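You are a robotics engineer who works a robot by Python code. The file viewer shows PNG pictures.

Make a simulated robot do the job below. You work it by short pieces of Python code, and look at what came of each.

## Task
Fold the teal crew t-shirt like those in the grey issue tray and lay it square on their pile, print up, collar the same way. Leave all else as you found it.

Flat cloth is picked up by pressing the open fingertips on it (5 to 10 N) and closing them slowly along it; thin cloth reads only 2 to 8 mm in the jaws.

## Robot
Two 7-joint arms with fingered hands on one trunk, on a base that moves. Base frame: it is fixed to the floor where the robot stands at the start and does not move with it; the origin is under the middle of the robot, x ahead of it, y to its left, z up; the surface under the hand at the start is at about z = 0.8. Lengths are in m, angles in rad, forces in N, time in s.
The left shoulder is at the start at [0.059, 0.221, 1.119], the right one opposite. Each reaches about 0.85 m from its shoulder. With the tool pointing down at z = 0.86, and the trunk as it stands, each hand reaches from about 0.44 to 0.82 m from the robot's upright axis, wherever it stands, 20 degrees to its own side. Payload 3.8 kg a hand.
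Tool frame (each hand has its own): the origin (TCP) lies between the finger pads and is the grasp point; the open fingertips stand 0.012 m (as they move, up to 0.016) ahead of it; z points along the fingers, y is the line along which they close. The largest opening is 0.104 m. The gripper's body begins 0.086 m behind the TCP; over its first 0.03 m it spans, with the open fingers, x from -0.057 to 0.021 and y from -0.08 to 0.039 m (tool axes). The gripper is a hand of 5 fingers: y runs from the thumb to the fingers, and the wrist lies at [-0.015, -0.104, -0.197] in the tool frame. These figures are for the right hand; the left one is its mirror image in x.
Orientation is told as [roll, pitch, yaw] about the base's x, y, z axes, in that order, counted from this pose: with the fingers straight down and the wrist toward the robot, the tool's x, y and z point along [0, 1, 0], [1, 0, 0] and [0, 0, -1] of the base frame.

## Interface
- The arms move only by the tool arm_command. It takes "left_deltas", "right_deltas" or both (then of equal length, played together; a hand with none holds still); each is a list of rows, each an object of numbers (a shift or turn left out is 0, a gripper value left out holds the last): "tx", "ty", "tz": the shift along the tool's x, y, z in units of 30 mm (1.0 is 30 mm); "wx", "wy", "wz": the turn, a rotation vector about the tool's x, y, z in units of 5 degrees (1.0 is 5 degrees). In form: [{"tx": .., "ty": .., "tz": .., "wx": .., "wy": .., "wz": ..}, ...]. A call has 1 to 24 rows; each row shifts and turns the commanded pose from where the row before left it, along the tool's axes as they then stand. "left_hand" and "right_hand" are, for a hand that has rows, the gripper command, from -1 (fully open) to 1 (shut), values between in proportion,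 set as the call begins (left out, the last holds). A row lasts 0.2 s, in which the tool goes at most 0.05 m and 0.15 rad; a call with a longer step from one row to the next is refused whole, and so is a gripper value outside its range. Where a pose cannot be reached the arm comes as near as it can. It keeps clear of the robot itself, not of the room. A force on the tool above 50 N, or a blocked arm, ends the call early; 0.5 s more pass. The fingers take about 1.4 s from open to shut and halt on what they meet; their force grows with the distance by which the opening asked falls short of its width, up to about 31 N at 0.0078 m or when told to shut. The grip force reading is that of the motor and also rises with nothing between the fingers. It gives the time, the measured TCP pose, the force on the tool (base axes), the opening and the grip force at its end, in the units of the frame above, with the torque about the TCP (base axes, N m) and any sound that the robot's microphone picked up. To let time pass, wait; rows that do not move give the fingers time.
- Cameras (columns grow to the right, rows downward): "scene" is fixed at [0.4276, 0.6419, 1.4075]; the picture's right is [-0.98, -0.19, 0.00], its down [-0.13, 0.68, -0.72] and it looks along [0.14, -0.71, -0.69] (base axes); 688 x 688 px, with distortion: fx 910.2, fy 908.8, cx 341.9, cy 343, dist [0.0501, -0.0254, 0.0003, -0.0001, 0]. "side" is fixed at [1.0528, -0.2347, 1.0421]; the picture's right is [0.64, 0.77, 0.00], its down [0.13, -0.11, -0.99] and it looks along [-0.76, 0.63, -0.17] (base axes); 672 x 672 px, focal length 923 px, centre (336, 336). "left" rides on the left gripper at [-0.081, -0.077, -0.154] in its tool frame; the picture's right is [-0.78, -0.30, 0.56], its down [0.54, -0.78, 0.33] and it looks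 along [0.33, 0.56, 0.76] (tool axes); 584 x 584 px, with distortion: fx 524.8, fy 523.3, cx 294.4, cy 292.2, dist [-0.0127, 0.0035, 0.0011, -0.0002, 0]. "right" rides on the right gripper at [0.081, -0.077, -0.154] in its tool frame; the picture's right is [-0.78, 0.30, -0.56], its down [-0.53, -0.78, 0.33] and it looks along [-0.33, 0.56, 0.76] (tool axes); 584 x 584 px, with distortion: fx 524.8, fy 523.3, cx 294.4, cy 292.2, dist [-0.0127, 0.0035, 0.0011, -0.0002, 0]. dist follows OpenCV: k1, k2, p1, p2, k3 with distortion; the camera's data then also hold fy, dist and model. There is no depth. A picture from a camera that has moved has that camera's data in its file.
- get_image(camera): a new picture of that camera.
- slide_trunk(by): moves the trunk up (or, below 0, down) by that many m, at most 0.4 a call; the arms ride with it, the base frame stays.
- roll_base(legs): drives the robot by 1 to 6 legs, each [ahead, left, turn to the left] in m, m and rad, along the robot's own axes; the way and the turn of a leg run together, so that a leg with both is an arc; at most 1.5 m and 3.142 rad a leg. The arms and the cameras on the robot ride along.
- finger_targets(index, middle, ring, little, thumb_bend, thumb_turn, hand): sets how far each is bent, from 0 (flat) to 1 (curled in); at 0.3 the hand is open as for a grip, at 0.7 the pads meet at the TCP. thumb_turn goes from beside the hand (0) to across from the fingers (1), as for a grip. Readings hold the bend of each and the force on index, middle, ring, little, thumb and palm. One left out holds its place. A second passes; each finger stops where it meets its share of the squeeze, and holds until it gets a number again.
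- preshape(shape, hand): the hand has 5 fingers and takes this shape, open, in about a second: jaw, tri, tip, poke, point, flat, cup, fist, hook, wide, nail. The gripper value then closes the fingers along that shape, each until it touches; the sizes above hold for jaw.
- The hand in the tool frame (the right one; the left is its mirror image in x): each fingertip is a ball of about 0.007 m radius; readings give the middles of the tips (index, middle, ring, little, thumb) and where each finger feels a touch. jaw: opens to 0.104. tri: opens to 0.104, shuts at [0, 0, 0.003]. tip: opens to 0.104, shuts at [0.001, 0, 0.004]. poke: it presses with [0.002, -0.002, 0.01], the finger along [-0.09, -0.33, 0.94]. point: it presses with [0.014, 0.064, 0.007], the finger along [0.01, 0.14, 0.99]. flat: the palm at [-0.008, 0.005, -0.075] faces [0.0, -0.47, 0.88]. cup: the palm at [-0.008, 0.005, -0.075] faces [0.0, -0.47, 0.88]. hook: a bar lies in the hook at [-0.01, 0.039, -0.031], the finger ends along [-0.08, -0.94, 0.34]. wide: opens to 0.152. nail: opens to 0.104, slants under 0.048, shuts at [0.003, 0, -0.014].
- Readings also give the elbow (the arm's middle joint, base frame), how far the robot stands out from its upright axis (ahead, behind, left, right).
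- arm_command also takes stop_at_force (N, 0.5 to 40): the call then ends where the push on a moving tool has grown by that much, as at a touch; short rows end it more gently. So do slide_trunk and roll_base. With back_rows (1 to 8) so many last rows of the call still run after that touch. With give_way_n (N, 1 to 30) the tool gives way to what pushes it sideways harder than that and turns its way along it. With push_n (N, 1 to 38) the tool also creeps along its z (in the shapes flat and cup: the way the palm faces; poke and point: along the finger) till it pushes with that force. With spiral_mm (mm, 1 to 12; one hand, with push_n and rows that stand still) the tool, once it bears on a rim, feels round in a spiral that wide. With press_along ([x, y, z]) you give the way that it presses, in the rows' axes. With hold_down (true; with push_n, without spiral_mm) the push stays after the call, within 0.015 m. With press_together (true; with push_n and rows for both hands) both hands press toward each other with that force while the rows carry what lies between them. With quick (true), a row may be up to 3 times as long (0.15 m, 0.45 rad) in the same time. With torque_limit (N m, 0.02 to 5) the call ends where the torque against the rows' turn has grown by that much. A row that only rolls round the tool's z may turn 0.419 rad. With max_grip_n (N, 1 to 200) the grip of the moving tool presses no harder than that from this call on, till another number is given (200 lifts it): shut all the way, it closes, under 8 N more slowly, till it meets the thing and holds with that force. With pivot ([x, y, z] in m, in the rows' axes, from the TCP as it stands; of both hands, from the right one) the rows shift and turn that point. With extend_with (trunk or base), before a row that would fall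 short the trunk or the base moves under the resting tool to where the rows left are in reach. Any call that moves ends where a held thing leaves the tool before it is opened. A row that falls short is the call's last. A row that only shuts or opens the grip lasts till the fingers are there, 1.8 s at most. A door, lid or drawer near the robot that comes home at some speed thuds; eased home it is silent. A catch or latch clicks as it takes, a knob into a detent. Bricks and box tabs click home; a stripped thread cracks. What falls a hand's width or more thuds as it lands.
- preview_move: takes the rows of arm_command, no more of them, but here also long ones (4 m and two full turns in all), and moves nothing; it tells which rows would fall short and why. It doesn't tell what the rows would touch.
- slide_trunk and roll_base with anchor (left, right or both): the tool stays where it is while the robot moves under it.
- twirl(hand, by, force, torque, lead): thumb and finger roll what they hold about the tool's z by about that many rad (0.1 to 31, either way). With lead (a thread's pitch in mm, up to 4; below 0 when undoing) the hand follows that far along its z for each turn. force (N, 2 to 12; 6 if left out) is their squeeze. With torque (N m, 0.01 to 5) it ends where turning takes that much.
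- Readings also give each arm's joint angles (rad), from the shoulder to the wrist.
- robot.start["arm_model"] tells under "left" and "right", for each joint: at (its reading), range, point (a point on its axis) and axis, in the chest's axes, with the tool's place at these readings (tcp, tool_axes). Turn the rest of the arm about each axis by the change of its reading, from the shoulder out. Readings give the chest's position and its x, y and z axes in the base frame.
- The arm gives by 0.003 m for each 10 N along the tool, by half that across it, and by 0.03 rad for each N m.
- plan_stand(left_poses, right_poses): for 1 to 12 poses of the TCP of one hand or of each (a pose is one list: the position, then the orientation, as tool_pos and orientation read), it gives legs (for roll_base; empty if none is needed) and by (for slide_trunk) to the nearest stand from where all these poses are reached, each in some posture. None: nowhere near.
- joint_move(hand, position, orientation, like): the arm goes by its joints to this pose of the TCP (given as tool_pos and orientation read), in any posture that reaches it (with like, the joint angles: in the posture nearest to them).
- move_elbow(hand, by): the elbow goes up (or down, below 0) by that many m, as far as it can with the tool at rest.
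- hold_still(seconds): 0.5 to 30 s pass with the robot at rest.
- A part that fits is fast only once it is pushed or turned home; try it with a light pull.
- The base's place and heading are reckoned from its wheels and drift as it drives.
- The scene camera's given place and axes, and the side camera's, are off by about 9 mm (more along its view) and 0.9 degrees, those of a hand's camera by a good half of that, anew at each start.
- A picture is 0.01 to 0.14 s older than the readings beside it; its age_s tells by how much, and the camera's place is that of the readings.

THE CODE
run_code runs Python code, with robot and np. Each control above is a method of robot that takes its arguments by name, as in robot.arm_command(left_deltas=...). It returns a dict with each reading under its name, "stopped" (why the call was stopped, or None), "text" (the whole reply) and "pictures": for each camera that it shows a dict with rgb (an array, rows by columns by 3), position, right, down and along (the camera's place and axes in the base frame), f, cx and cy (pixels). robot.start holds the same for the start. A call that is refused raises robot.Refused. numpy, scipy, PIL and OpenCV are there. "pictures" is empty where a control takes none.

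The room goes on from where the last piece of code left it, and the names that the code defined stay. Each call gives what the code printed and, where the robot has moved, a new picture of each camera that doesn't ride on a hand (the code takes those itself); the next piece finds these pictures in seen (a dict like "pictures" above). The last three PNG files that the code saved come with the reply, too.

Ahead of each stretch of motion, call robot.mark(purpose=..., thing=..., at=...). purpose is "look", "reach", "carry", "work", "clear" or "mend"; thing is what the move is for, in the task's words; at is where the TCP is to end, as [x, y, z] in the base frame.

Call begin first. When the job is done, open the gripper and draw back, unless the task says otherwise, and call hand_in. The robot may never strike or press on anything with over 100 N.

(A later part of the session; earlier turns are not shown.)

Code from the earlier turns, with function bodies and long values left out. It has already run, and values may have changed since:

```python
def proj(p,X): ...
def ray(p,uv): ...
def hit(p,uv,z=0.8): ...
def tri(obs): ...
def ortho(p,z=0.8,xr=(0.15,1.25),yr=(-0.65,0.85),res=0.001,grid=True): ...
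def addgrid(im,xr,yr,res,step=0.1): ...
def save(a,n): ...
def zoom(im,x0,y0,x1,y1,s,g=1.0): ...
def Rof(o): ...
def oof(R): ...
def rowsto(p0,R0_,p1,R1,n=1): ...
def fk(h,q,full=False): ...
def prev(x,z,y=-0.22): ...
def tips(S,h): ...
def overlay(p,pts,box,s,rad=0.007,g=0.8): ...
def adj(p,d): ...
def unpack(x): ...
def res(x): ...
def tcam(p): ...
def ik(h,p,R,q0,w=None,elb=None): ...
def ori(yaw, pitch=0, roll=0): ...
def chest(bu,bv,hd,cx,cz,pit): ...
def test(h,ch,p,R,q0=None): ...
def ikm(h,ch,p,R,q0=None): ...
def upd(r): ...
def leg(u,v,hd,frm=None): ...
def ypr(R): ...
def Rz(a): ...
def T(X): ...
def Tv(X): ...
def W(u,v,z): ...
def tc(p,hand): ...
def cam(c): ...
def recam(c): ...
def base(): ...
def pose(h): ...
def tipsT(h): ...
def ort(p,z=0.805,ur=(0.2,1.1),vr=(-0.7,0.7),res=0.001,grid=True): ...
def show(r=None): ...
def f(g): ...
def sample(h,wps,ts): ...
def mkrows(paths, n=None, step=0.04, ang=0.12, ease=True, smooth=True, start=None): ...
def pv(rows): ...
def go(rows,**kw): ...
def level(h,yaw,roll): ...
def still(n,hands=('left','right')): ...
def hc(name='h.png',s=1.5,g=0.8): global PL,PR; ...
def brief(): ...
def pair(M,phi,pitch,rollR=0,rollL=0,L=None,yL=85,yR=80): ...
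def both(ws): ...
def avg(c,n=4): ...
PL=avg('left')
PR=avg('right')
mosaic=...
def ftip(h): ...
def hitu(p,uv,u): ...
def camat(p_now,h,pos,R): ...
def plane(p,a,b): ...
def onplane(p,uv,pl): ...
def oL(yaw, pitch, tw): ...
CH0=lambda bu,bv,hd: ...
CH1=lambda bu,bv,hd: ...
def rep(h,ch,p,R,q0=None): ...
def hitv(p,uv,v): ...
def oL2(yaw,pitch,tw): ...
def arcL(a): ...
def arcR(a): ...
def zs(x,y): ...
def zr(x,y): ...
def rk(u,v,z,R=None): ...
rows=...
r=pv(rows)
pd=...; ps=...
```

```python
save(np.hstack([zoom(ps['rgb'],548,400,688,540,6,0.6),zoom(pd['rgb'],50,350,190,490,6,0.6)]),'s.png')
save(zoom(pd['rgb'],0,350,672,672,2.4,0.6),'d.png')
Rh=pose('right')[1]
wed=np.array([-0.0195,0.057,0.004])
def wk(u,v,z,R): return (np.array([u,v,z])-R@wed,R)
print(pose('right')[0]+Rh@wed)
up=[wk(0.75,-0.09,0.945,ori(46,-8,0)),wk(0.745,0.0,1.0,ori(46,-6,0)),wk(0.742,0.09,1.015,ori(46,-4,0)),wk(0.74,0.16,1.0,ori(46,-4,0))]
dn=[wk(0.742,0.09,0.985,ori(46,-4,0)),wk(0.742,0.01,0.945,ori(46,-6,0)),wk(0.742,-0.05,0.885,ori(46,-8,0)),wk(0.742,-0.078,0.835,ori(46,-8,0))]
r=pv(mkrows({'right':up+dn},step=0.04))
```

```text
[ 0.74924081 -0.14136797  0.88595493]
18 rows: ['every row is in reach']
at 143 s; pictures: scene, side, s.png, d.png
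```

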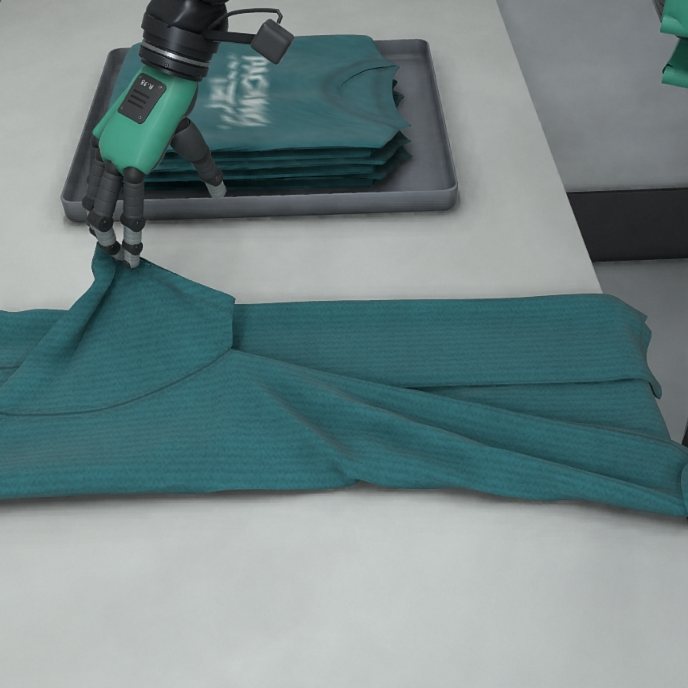

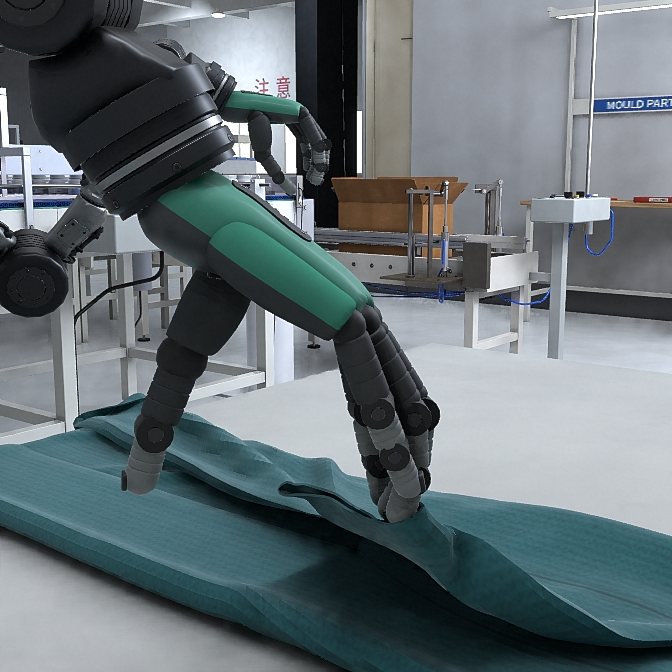

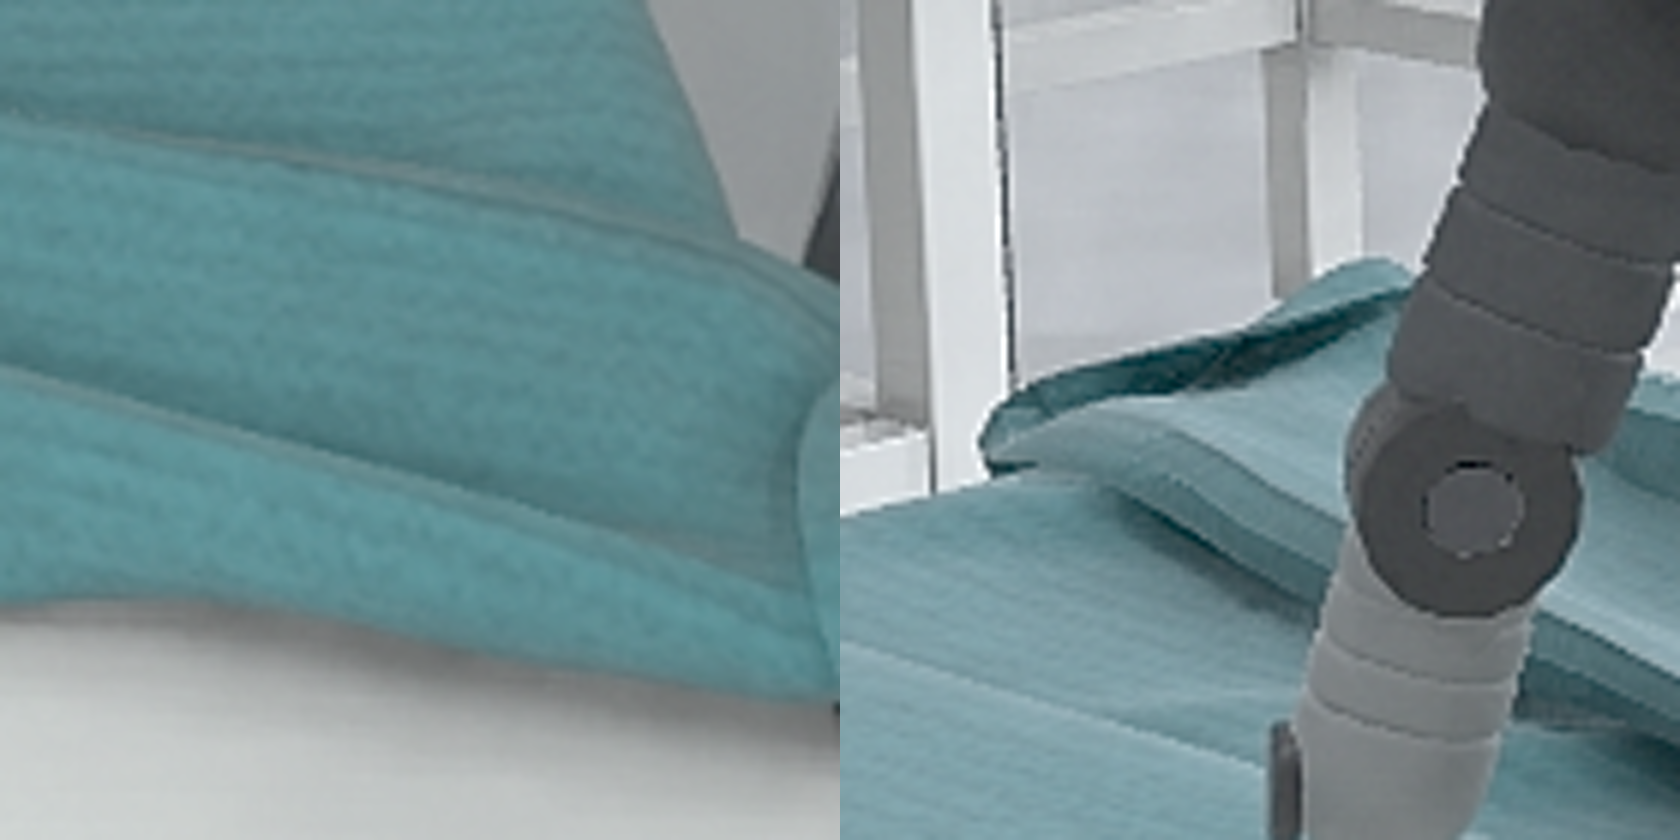

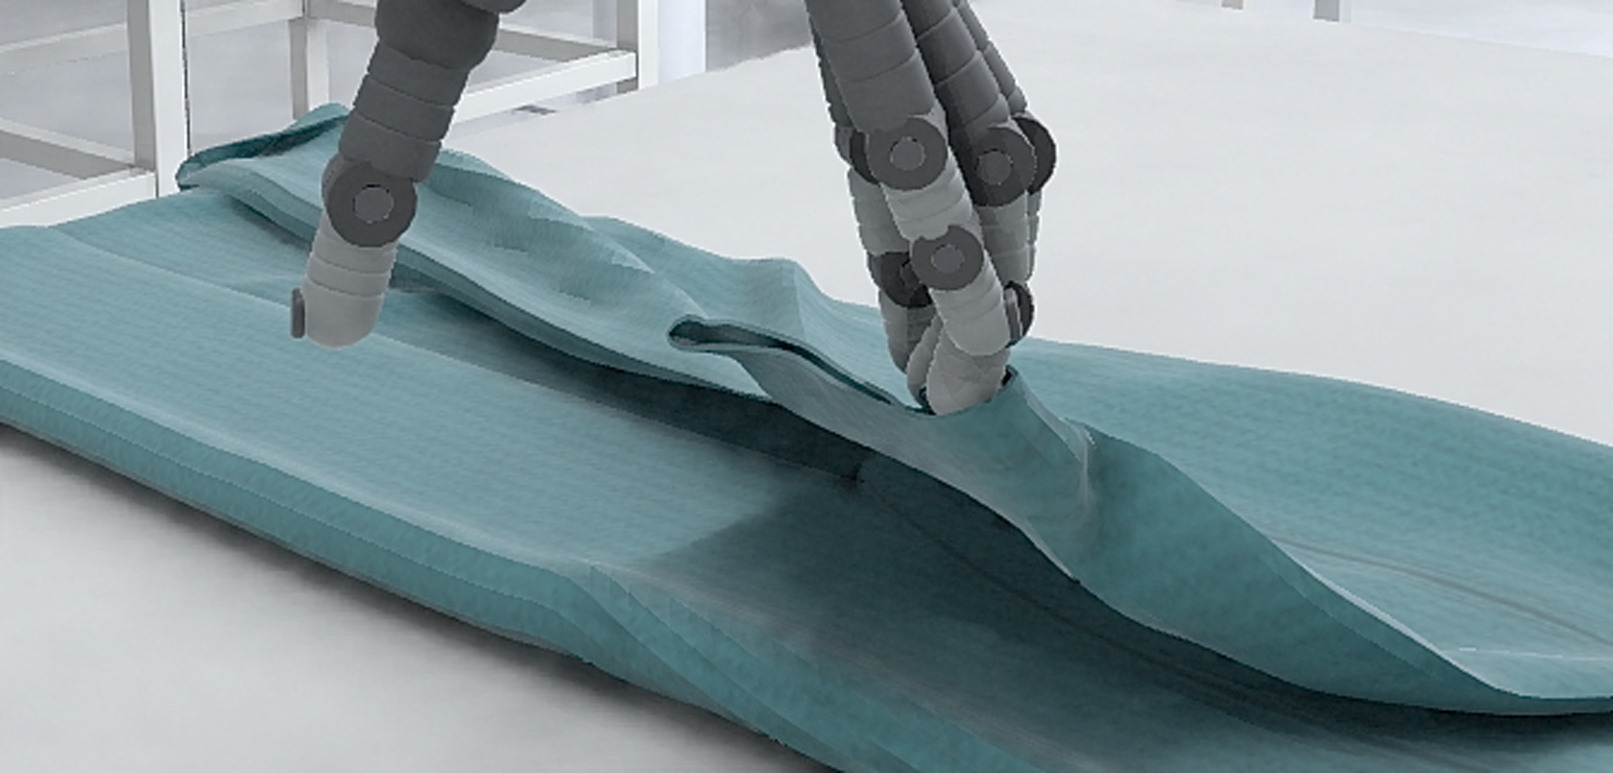

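```python
pl,Rl=pose('left')
def camat(h,p,R):
    P=PL if h=='left' else PR
    p0,R0_=(pl0 if h=='left' else pr0)
    q=dict(P);M=R@R0_.T
    q['position']=p+M@(P['position']-p0)
    for k in('right','down','along'): q[k]=M@P[k]
    return q
pl0=pose('left');pr0=pose('right')
pts=np.array([[0.25,0.04,0.81],[0.24,0.13,0.80],[0.30,0.08,0.82]])
for p,R,nm in [((0.23,0.2,0.88),oL2(10,55,10),'a'),((0.23,0.19,0.87),oL2(5,45,0),'b'),((0.235,0.19,0.88),ori(0,35,0),'c'),((0.23,0.16,0.86),ori(0,45,20),'d'),((0.22,0.15,0.85),oL2(0,60,10),'e'),((0.23,0.2,0.86),ori(-10,40,15),'f')]:
    q=camat('left',np.array(p),R)
    r=robot.preview_move(**mkrows({'left':[(np.array([0.25,0.32,0.96]),ori(25,35,0)),(np.array(p),R)]}))
    print(nm,np.round(q['position'],3),[np.round(proj(q,X)) for X in pts],r['text'][:130])
```

```text
a [0.079 0.091 0.887] [array([nan, nan]), array([637., 430.]), array([697., 227.])] every row is in reach
left fingertips at the last pose, as now bent (base frame): [[0.204, 0.253, 0.89], [0.198, 0.268, 0.893], [0
b [0.076 0.098 0.919] [array([832., 270.]), array([554., 440.]), array([619., 262.])] every row is in reach
left fingertips at the last pose, as now bent (base frame): [[0.207, 0.244, 0.879], [0.202, 0.26, 0.879], [0
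c [0.085 0.111 0.957] [array([789., 270.]), array([554., 434.]), array([591., 256.])] every row is in reach
left fingertips at the last pose, as now bent (base frame): [[0.213, 0.244, 0.886], [0.21, 0.261, 0.886], [0
d [0.056 0.137 0.922] [array([618., 352.]), array([421., 470.]), array([470., 333.])] every row is in reach
left fingertips at the last pose, as now bent (base frame): [[0.212, 0.212, 0.871], [0.212, 0.228, 0.866], [
e [0.051 0.072 0.842] [array([627., 237.]), array([438., 432.]), array([502., 283.])] every row is in reach
left fingertips at the last pose, as now bent (base frame): [[0.202, 0.199, 0.861], [0.199, 0.215, 0.864], [
f [0.06  0.192 0.935] [array([664., 272.]), array([504., 402.]), array([511., 273.])] every row is in reach
left fingertips at the last pose, as now bent (base frame): [[0.204, 0.249, 0.869], [0.206, 0.265, 0.866], [
at 143 s; pictures: scene, side
```

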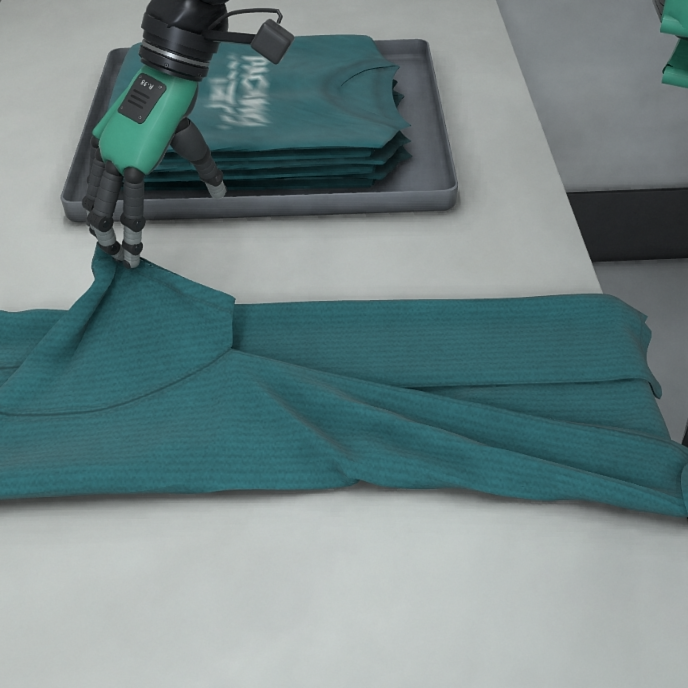

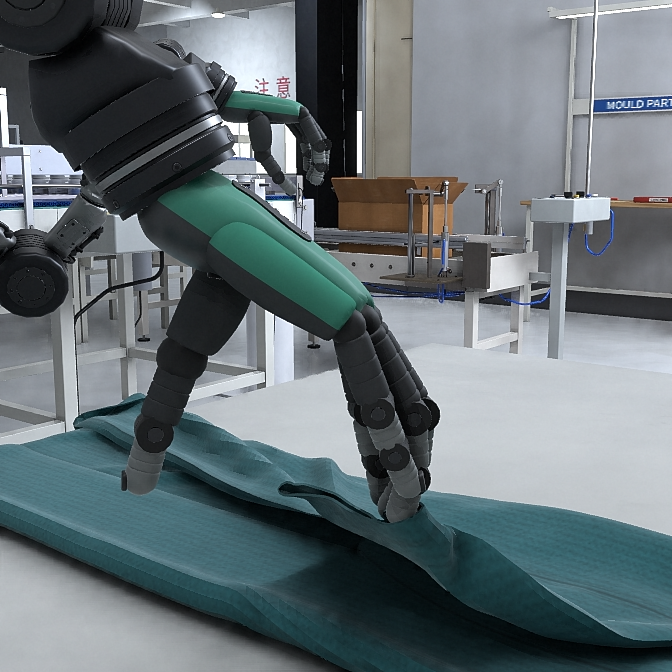

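```python
p=np.array([0.218,0.118,0.86]);R=ori(0,45,12)
q=camat('left',p,R);print(np.round(q['position'],3),[np.round(proj(q,X)) for X in pts])
rows=mkrows({'left':[(np.array([0.25,0.30,0.95]),ori(25,35,3)),(p,R)]})
r=pv(rows)
if 'every row' in r['text']:
    robot.mark(purpose='mend',thing='teal crew t-shirt: hem corner of the second flap',at=W(*p).tolist())
    go(rows,left_hand=0.0)
    PL=cam('left');save(zoom(PL['rgb'],0,0,584,584,2.4,0.65),'h.png')
```

```text
[0.047 0.072 0.919] [array([525., 364.]), array([338., 485.]), array([406., 344.])]
11 rows: ['every row is in reach']
stopped None t 145.9 base [ 0.022 -0.113 60.188] trunk [-0.2, 0.256] chest [ 0.036 -0.097  1.126] pitch 9.9 out [0.36, 0.37, 0.5, 0.68]
left [0.219  0.1196 0.858 ] [-0.3 45.4 11.1] F [-0.3 -1.8 -0.2] gap 0.051 gf 0.0 [0.1, 0.0, 0.0, 0.1, 0.0, 0.0] q [0.014, 0.826, -0.67, 2.409, 1.264, -0.328, -0.635] elb [-0.32  0.14  0.91]
right [ 0.6964 -0.1679  0.8975] [46.1 -7.9  0.2] F [-0.2  0.5  0. ] gap 0.0957 gf 0.1 [0.0, 0.0, 0.0, 0.0, 0.1, 0.0] q [0.974, 2.281, -1.297, 1.897, 2.075, -0.613, -0.243] elb [ 0.4  -0.39  1.24]
  extra {"left joints allow a turn about the tool's z of": [4.014, -0.349]}
at 146 s; pictures: scene, side, h.png
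```

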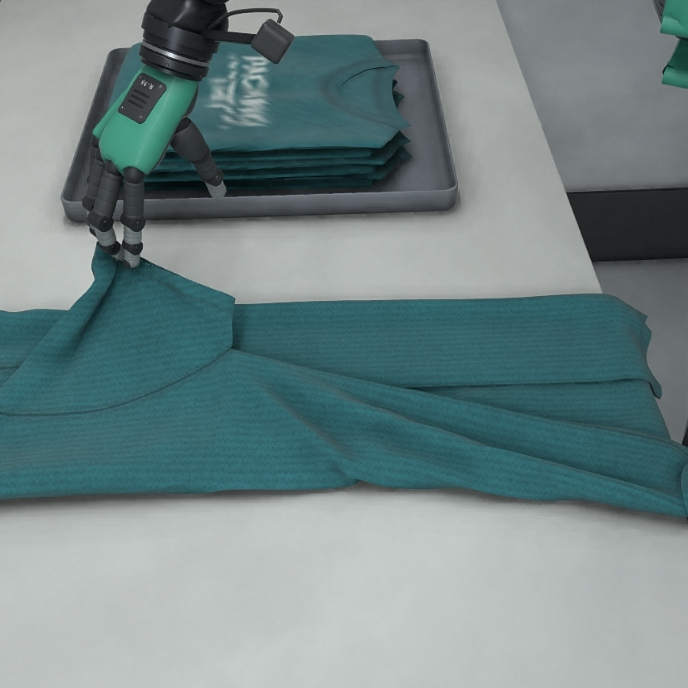

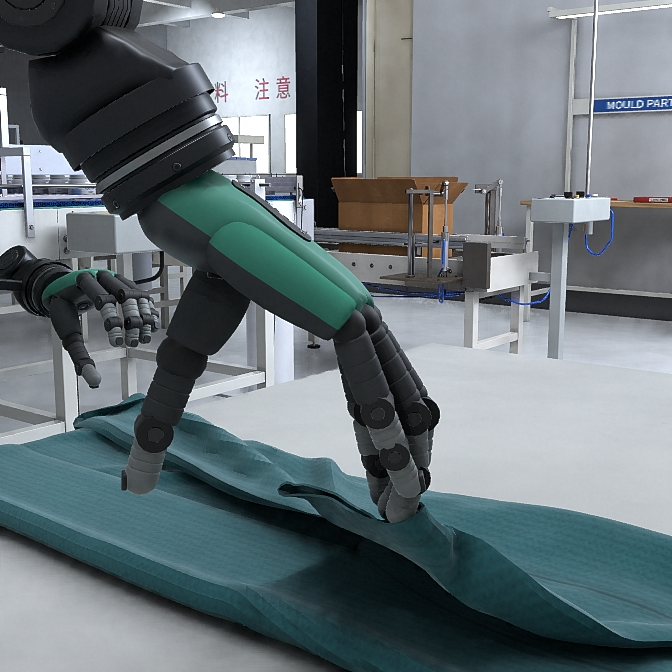

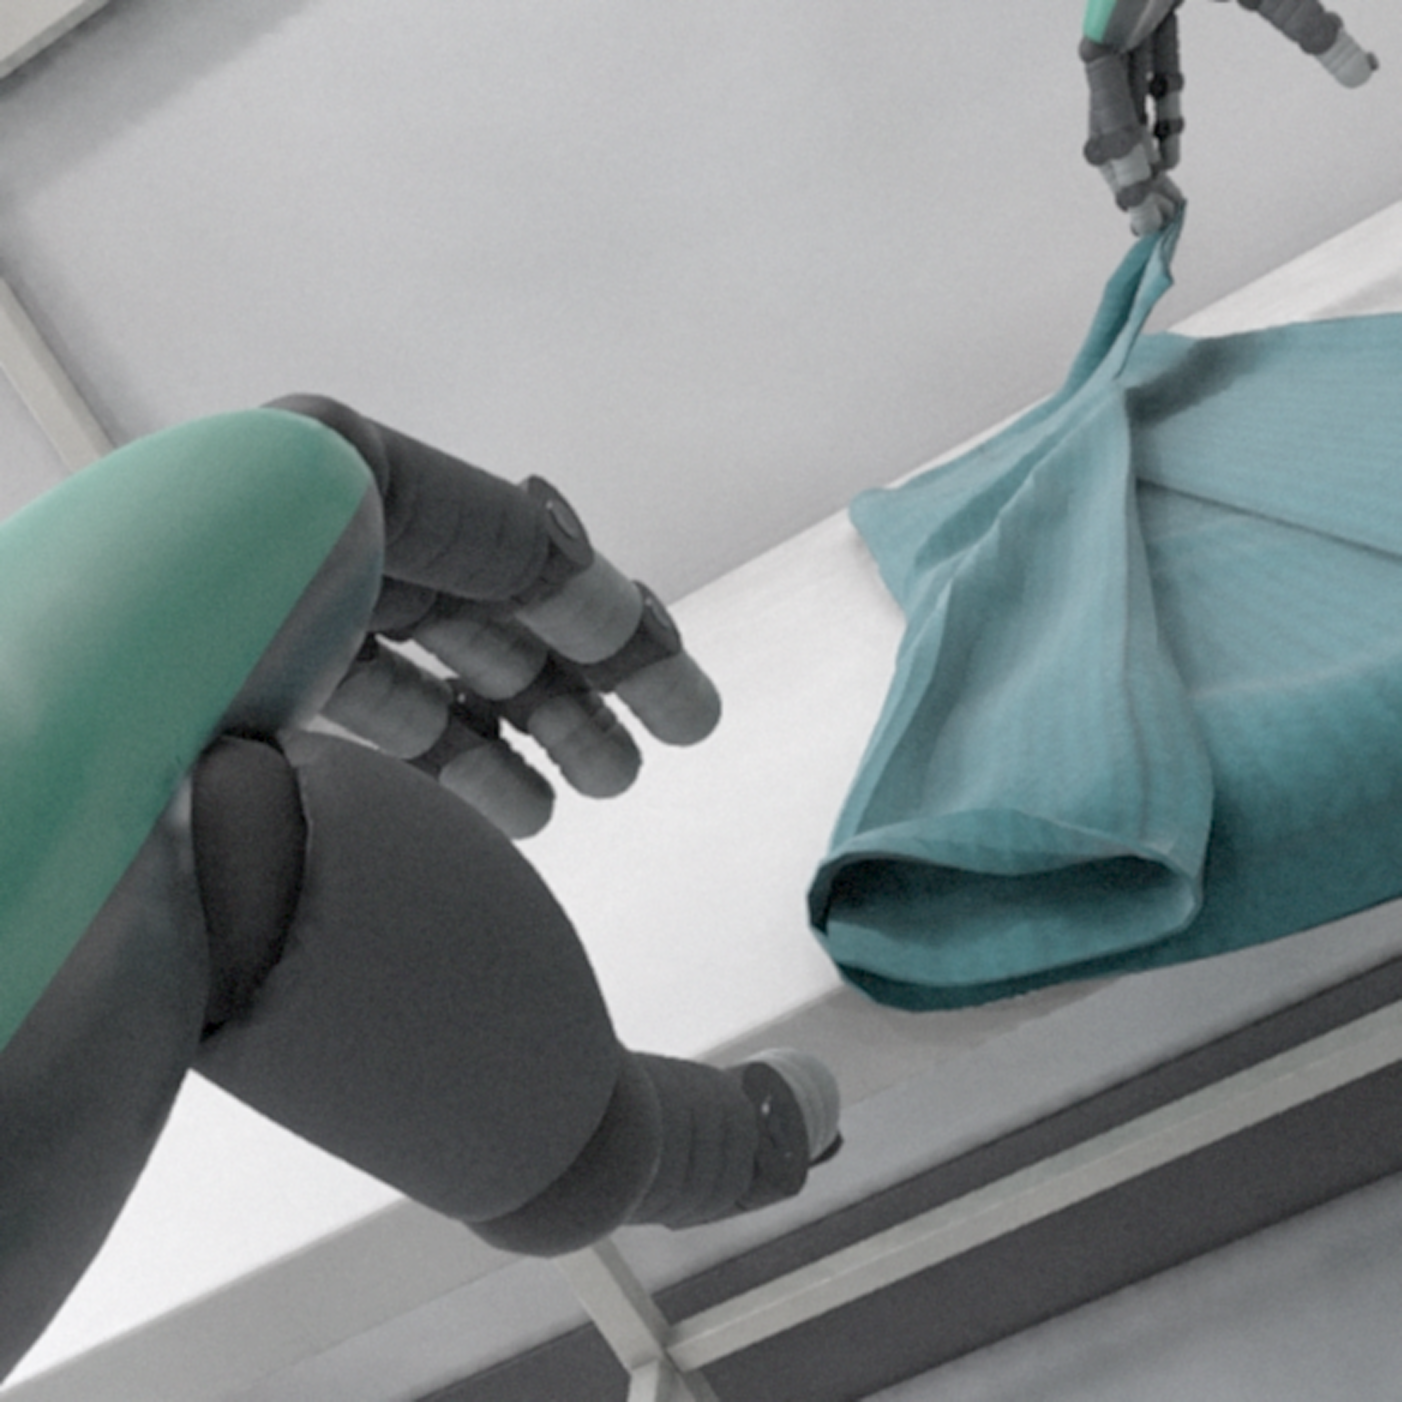

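```python
ps=cam('scene');pd=cam('side')
zl=lambda x,y:(x/2.4,y/2.4)
print('lip apex',tri([(PL,zl(1005,812)),(pd,(139.2,393.3))]), tri([(PL,zl(1005,812)),(ps,(681.3,478))]))
print('seam corner',tri([(PL,zl(1198,885)),(pd,(74.2,424.2))]))
for nm,uv in dict(seam=(1198,885),upmid=(1010,872),lowmid=(1010,985),outer=(812,900),botm=(930,1008),bodyhem=(1300,925),upr=(1150,850)).items():
    print(nm,[np.round(hitu(PL,zl(*uv),u),3) for u in (0.235,0.25,0.265)])
# table edge check
print([np.round(hit(PL,zl(*uv),0.8),3) for uv in [(850,985),(690,1058),(400,1192)]])
im=zoom(PL['rgb'],300,280,584,480,5,0.6)
save(im,'h.png')
```

```text
lip apex (array([0.30487008, 0.08314105, 0.82669596]), [array([-22.9, -11. ]), array([-8.5, 10.8])]) (array([0.27914457, 0.08264774, 0.82053387]), [array([-9.3, 16.7]), array([ -3.8, -10.9])])
seam corner (array([0.259462  , 0.05192497, 0.80604955]), [array([-1.8, -0.4]), array([-0.6,  0.5])])
seam [array([0.235, 0.054, 0.818]), array([0.25 , 0.052, 0.81 ]), array([0.265, 0.051, 0.803])]
upmid [array([0.235, 0.078, 0.834]), array([0.25 , 0.079, 0.827]), array([0.265, 0.079, 0.821])]
lowmid [array([0.235, 0.087, 0.816]), array([0.25 , 0.088, 0.808]), array([0.265, 0.089, 0.8  ])]
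outer [array([0.235, 0.108, 0.844]), array([0.25 , 0.111, 0.838]), array([0.265, 0.114, 0.832])]
botm [array([0.235, 0.1  , 0.818]), array([0.25 , 0.102, 0.811]), array([0.265, 0.105, 0.803])]
bodyhem [array([0.235, 0.043, 0.805]), array([0.25 , 0.04 , 0.796]), array([0.265, 0.038, 0.787])]
upr [array([0.235, 0.058, 0.827]), array([0.25 , 0.057, 0.82 ]), array([0.265, 0.056, 0.813])]
[array([0.295, 0.121, 0.8  ]), array([0.296, 0.161, 0.8  ]), array([0.297, 0.239, 0.8  ])]
at 146 s; pictures: h.png
```

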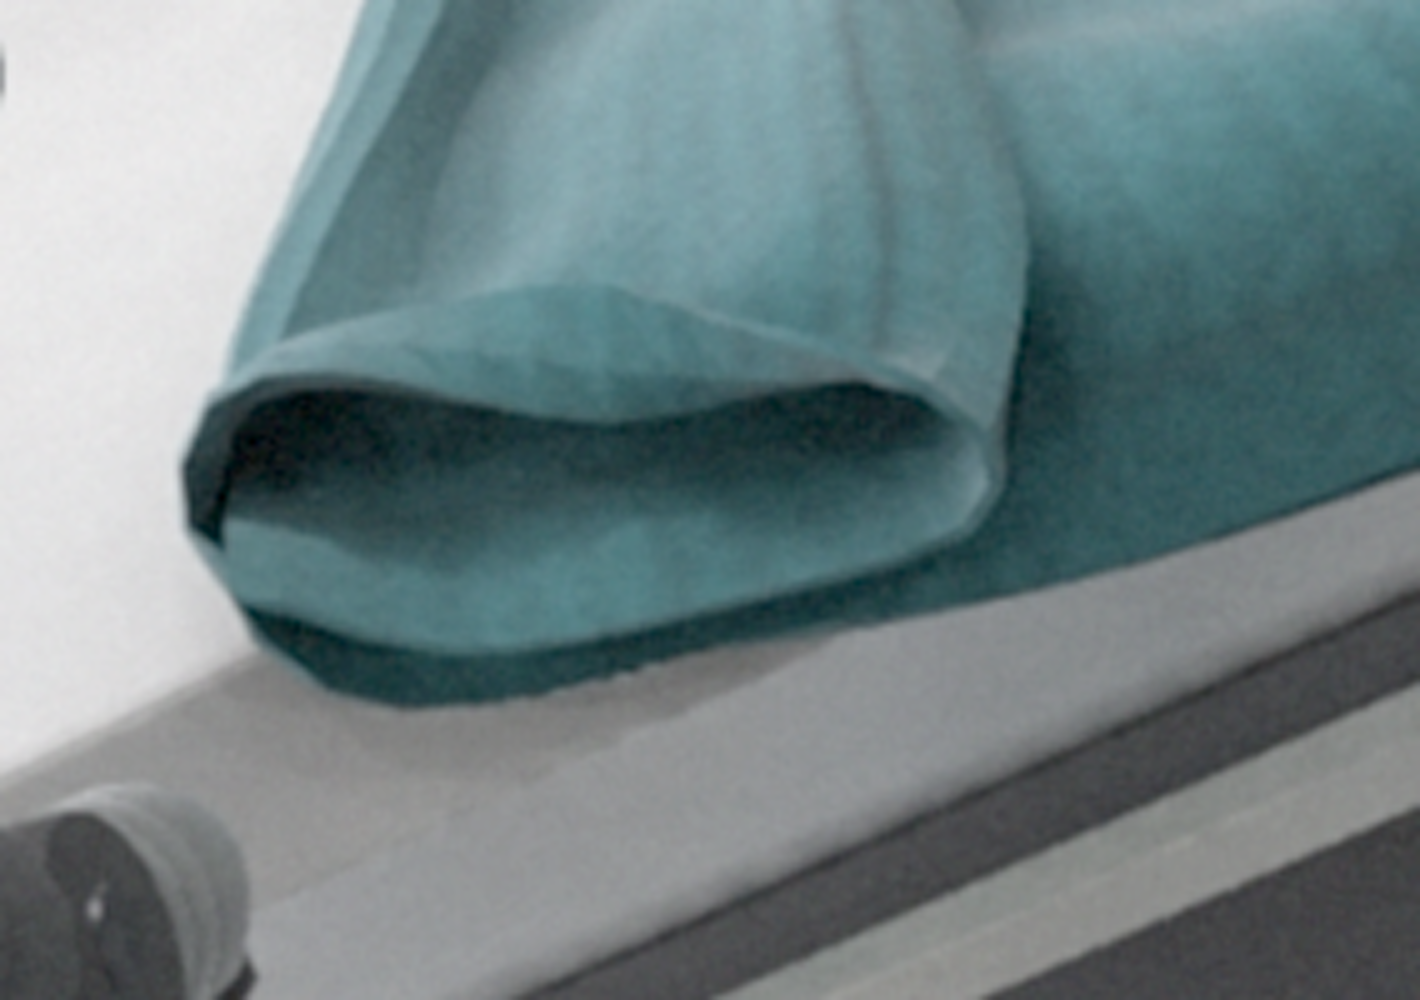

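```python
midL=np.array([0.011,0.059,0.004])
def lk(u,v,z,R): return (np.array([u,v,z])-R@midL,R)
RLp=ori(0,45,6)
rows=mkrows({'left':[lk(0.285,0.10,0.865,RLp),lk(0.312,0.085,0.835,RLp)]},step=0.02,n=6)
r=pv(rows);pv(mkrows({'left':[lk(0.285,0.10,0.865,RLp),lk(0.312,0.085,0.835,RLp),lk(0.312,0.085,0.80,RLp),lk(0.28,0.085,0.80,RLp)]},step=0.02))
if 'every row' in r['text']:
    go(rows,left_hand=-0.9)
    print(tipsT('left'))
    PL=cam('left');ps=cam('scene');pd=cam('side')
    save(np.hstack([overlay(PL,tipsT('left'),(184,100,584,500),2.1,g=0.65),overlay(pd,tipsT('left'),(50,330,190,470),6,g=0.65)]),'h.png')
```

```text
6 rows: ['every row is in reach']
9 rows: ['every row is in reach']
stopped None t 147.5 base [ 0.022 -0.113 60.188] trunk [-0.2, 0.256] chest [ 0.036 -0.097  1.126] pitch 9.9 out [0.36, 0.37, 0.42, 0.68]
left [0.2666 0.0732 0.798 ] [ 0.1 45.   6.7] F [-0.4 -1.6  0. ] gap 0.0981 gf 0.0 [0.0, 0.1, 0.0, 0.0, 0.0, 0.0] q [-0.079, 0.532, -0.817, 2.231, 0.871, -0.302, -0.635] elb [-0.27  0.07  0.86]
right [ 0.6965 -0.168   0.8974] [46.1 -7.9  0.2] F [-0.5  0.   0.1] gap 0.0957 gf 0.1 [0.0, 0.1, 0.0, 0.1, 0.1, 0.1] q [0.972, 2.281, -1.297, 1.897, 2.075, -0.613, -0.243] elb [ 0.4  -0.39  1.24]
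  extra {"left joints allow a turn about the tool's z of": [4.189, -0.349]}
[[0.30851941 0.06710554 0.83741519]
 [0.30964737 0.08359508 0.83342109]
 [0.309312   0.1007347  0.83583372]
 [0.29594143 0.11851225 0.84660016]
 [0.22781886 0.07221624 0.75631703]]
at 147 s; pictures: scene, side, h.png
```

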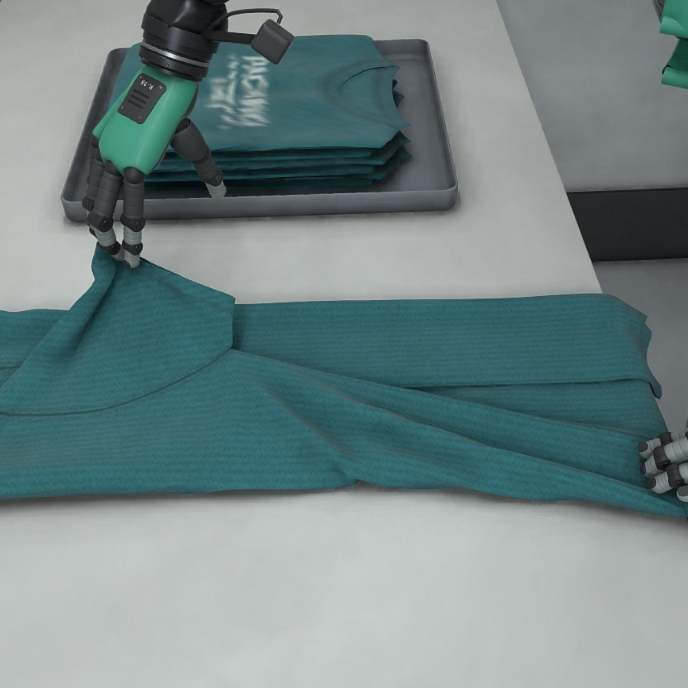

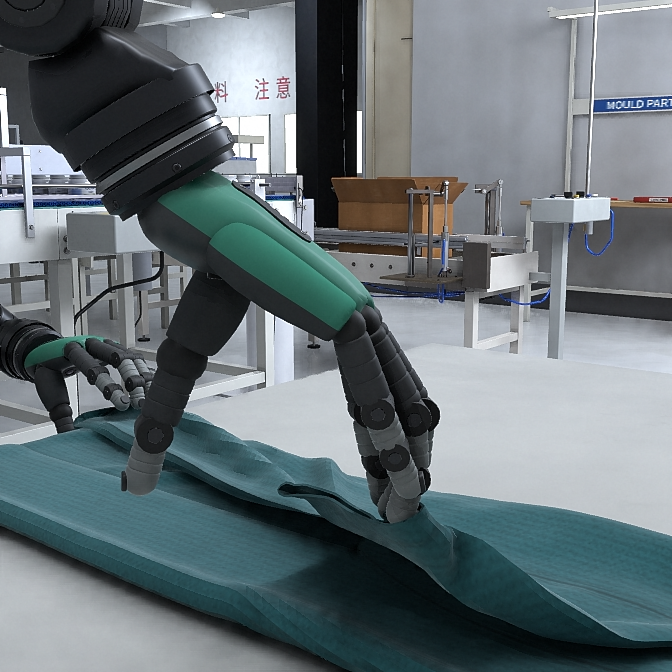

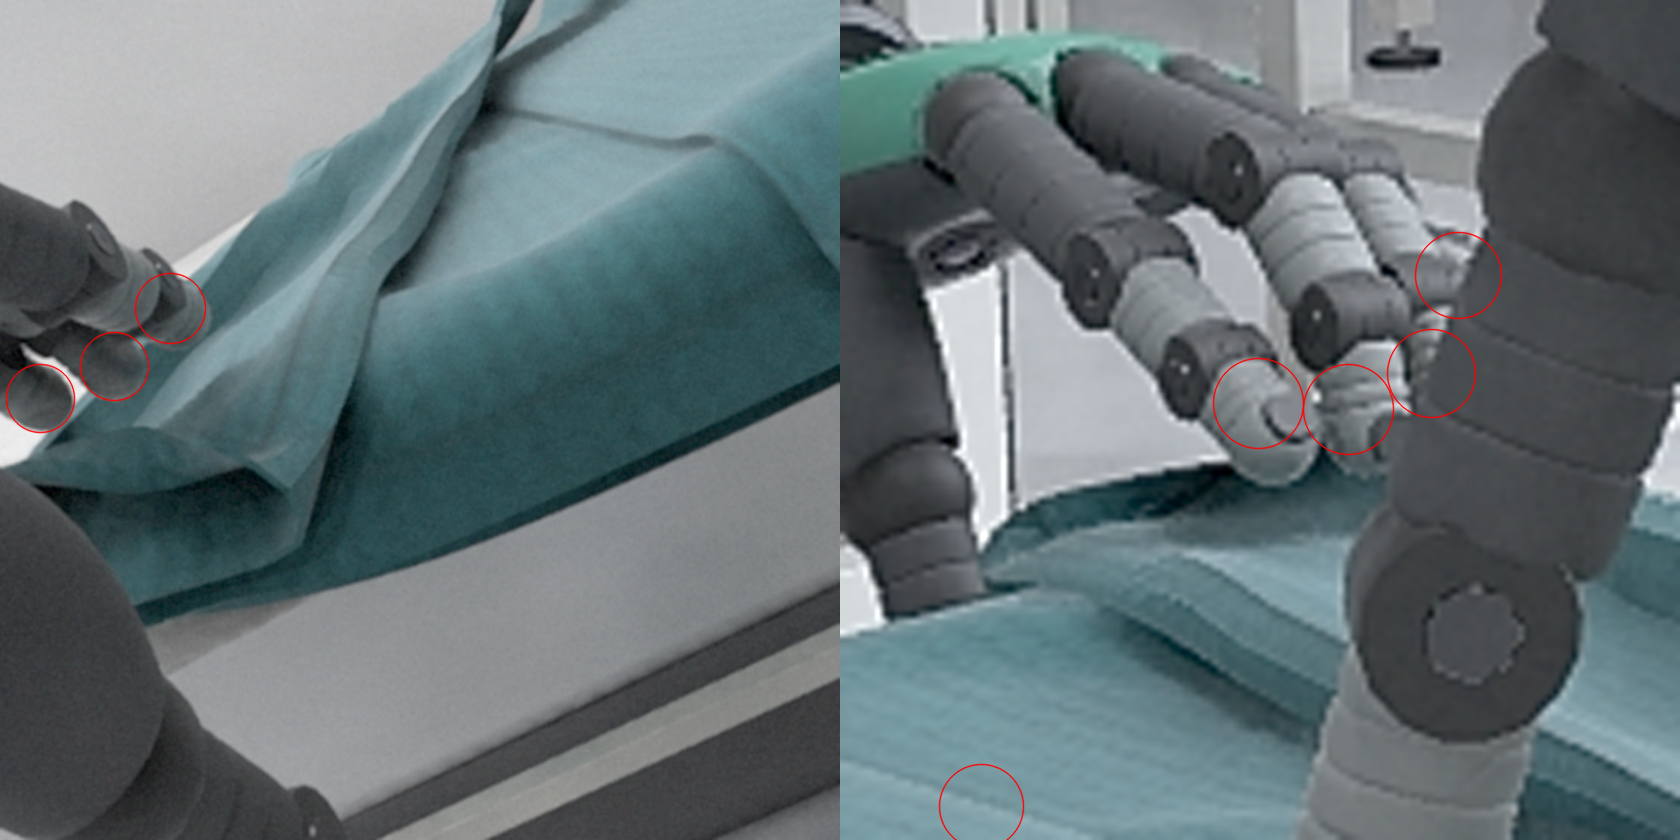

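```python
pl,Rl=pose('left')
go(mkrows({'left':[(pl+np.array([0.002,0,-0.028]),Rl)]},n=7,ease=False),stop_at_force=3)
print(tipsT('left'))
robot.mark(purpose='mend',thing='teal crew t-shirt: re-lay the second flap',at=W(*dn[-1][0]).tolist())
rows=mkrows({'right':up[:3]+[wk(0.74,0.13,1.012,ori(46,-4,0))]},step=0.03)
r=pv(rows)
if 'every row' in r['text']:
    go(rows)
    hc('h.png');ps=cam('scene');pd=cam('side')
    save(mosaic([ps],z=0.81,vr=(-0.3,0.3),ur=(0.2,1.0)),'m.png')
```

```text
stopped stopped in row 7 (left hand): the force on the tool changed by as much as was asked; the commanded pose now lies on the row's line, as far along as the tool got t 149.3 base [ 0.022 -0.113 60.188] trunk [-0.2, 0.256] chest [ 0.036 -0.097  1.126] pitch 9.9 out [0.36, 0.37, 0.43, 0.68]
left [0.2675 0.0741 0.78  ] [ 0.2 45.   6.6] F [0.1 0.1 2. ] gap 0.0981 gf 0.0 [0.1, 0.0, 0.0, 0.0, 0.0, 0.0] q [-0.031, 0.562, -0.869, 2.173, 0.922, -0.227, -0.665] elb [-0.27  0.08  0.86]
right [ 0.6963 -0.1681  0.8975] [46.1 -7.9  0.2] F [-0.2  0.   0.1] gap 0.0957 gf 0.1 [0.0, 0.0, 0.0, 0.0, 0.0, 0.0] q [0.972, 2.281, -1.297, 1.897, 2.075, -0.613, -0.243] elb [ 0.4  -0.39  1.24]
  extra {"left joints allow a turn about the tool's z of": [0.349, -0.349], 'stopped in row 7 (left hand)': "the force on the tool changed by as much as was asked; the commanded pose now lies on the row's line, as far along as the tool got"}
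[[0.30943826 0.06809052 0.8194065 ]
 [0.31163271 0.08425977 0.81616922]
 [0.31095843 0.10121834 0.81862119]
 [0.29673622 0.11945368 0.82866415]
 [0.22872512 0.07312093 0.73831584]]
12 rows: ['every row is in reach']
stopped None t 152.6 base [ 0.022 -0.113 60.188] trunk [-0.2, 0.256] chest [ 0.037 -0.097  1.125] pitch 10.0 out [0.59, 0.37, 0.43, 0.53]
left [0.2677 0.074  0.7802] [ 0.2 45.1  6.6] F [0.3 0.  2.5] gap 0.0984 gf 0.1 [0.1, 0.1, 0.0, 0.0, 0.1, 0.0] q [-0.033, 0.56, -0.867, 2.176, 0.92, -0.23, -0.665] elb [-0.27  0.08  0.86]
right [0.6861 0.1023 1.0199] [46.1 -4.2  0.1] F [-0.  -0.2  0.5] gap 0.0957 gf 0.0 [0.0, 0.1, 0.1, 0.1, 0.0, 0.1] q [0.108, 2.149, -0.058, 1.731, 1.874, -0.843, 0.471] elb [ 0.48 -0.26  1.27]
  extra {"right joints allow a turn about the tool's z of": [2.269, -1.92]}
at 153 s; pictures: scene, side, h.png, m.png
```

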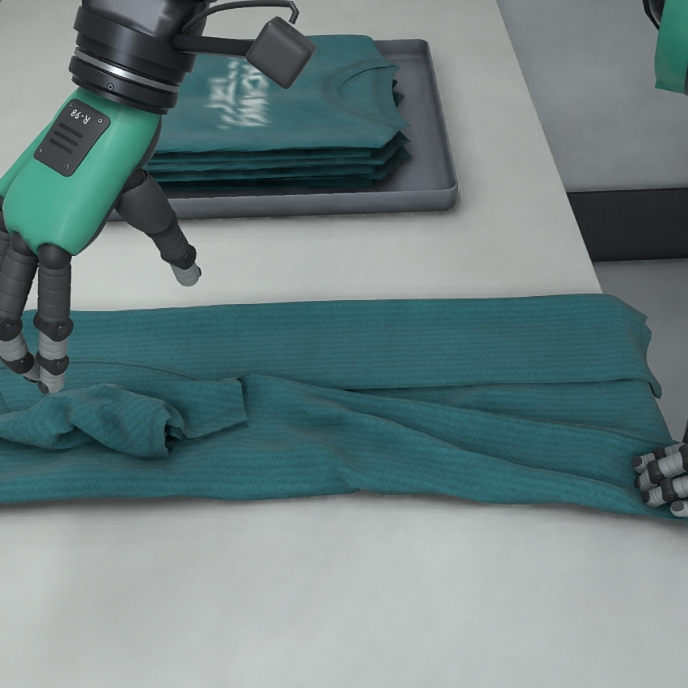

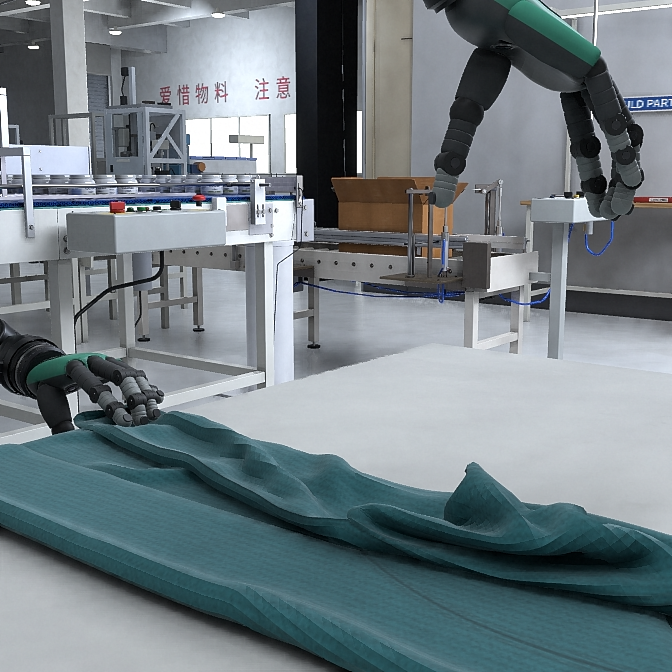

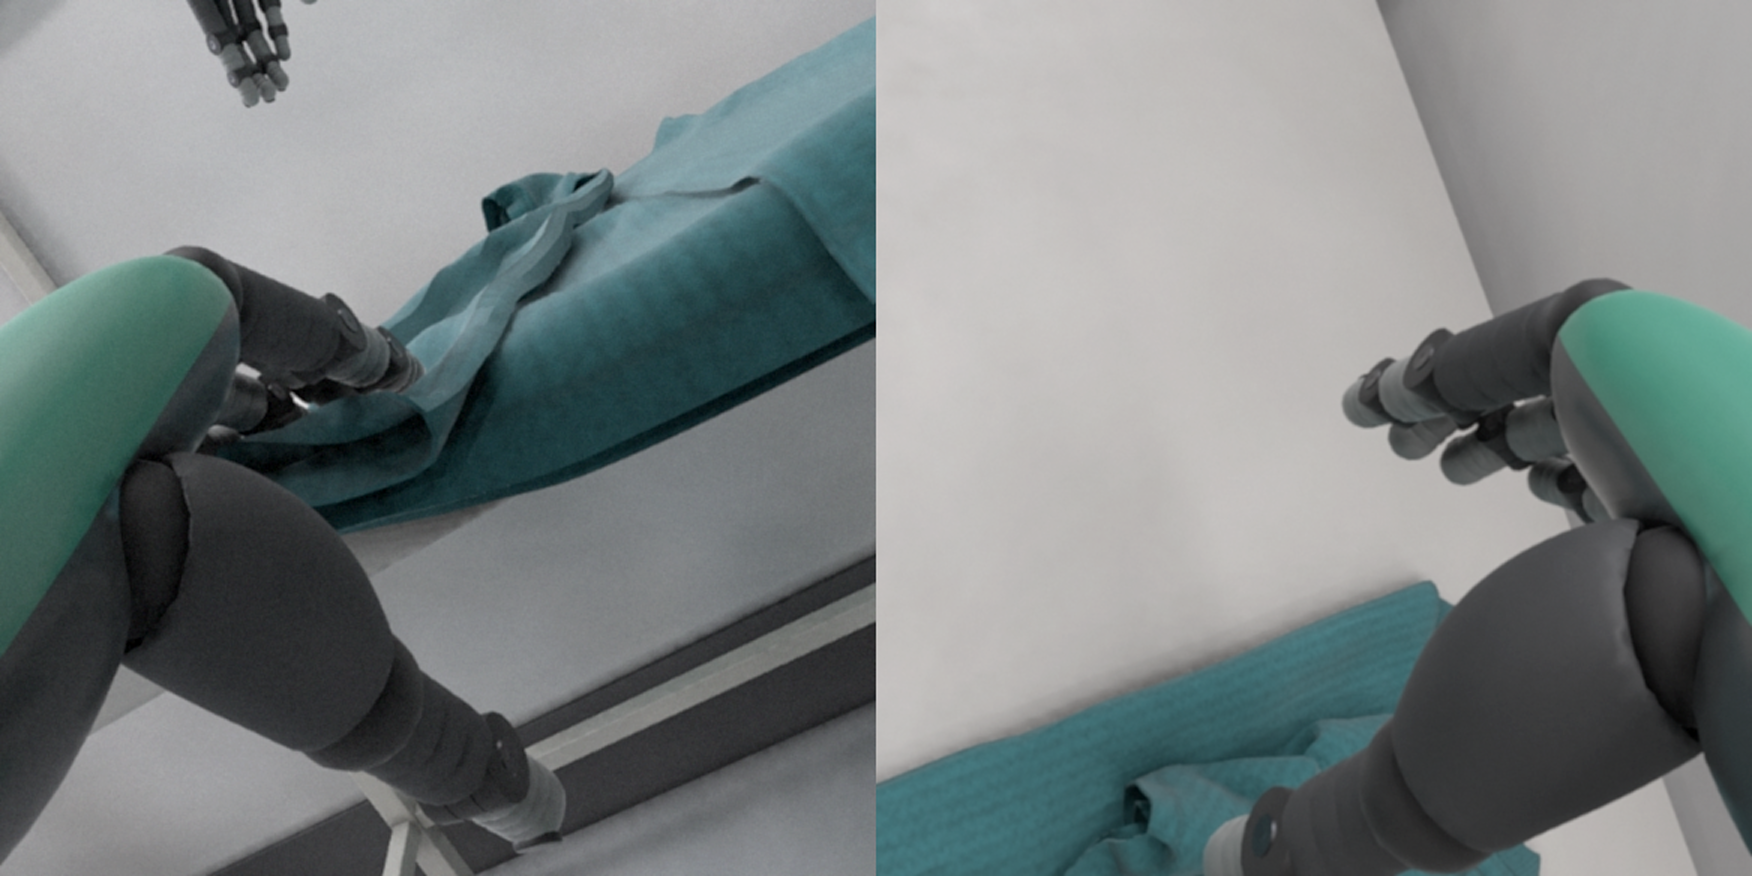

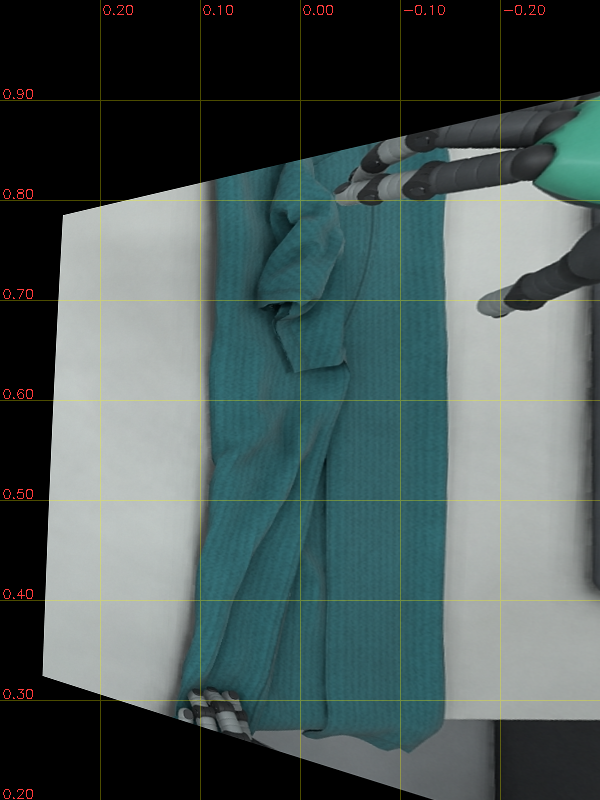

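```python
save(zoom(ps['rgb'],0,340,280,510,5.5,0.6),'s.png')
save(zoom(pd['rgb'],330,440,672,640,4.5,0.6),'d.png')
save(np.hstack([zoom(PL['rgb'],300,70,440,190,6,0.6),zoom(PR['rgb'],120,464,260,584,6,0.6)]),'h.png')
```

```text
at 153 s; pictures: s.png, d.png, h.png
```

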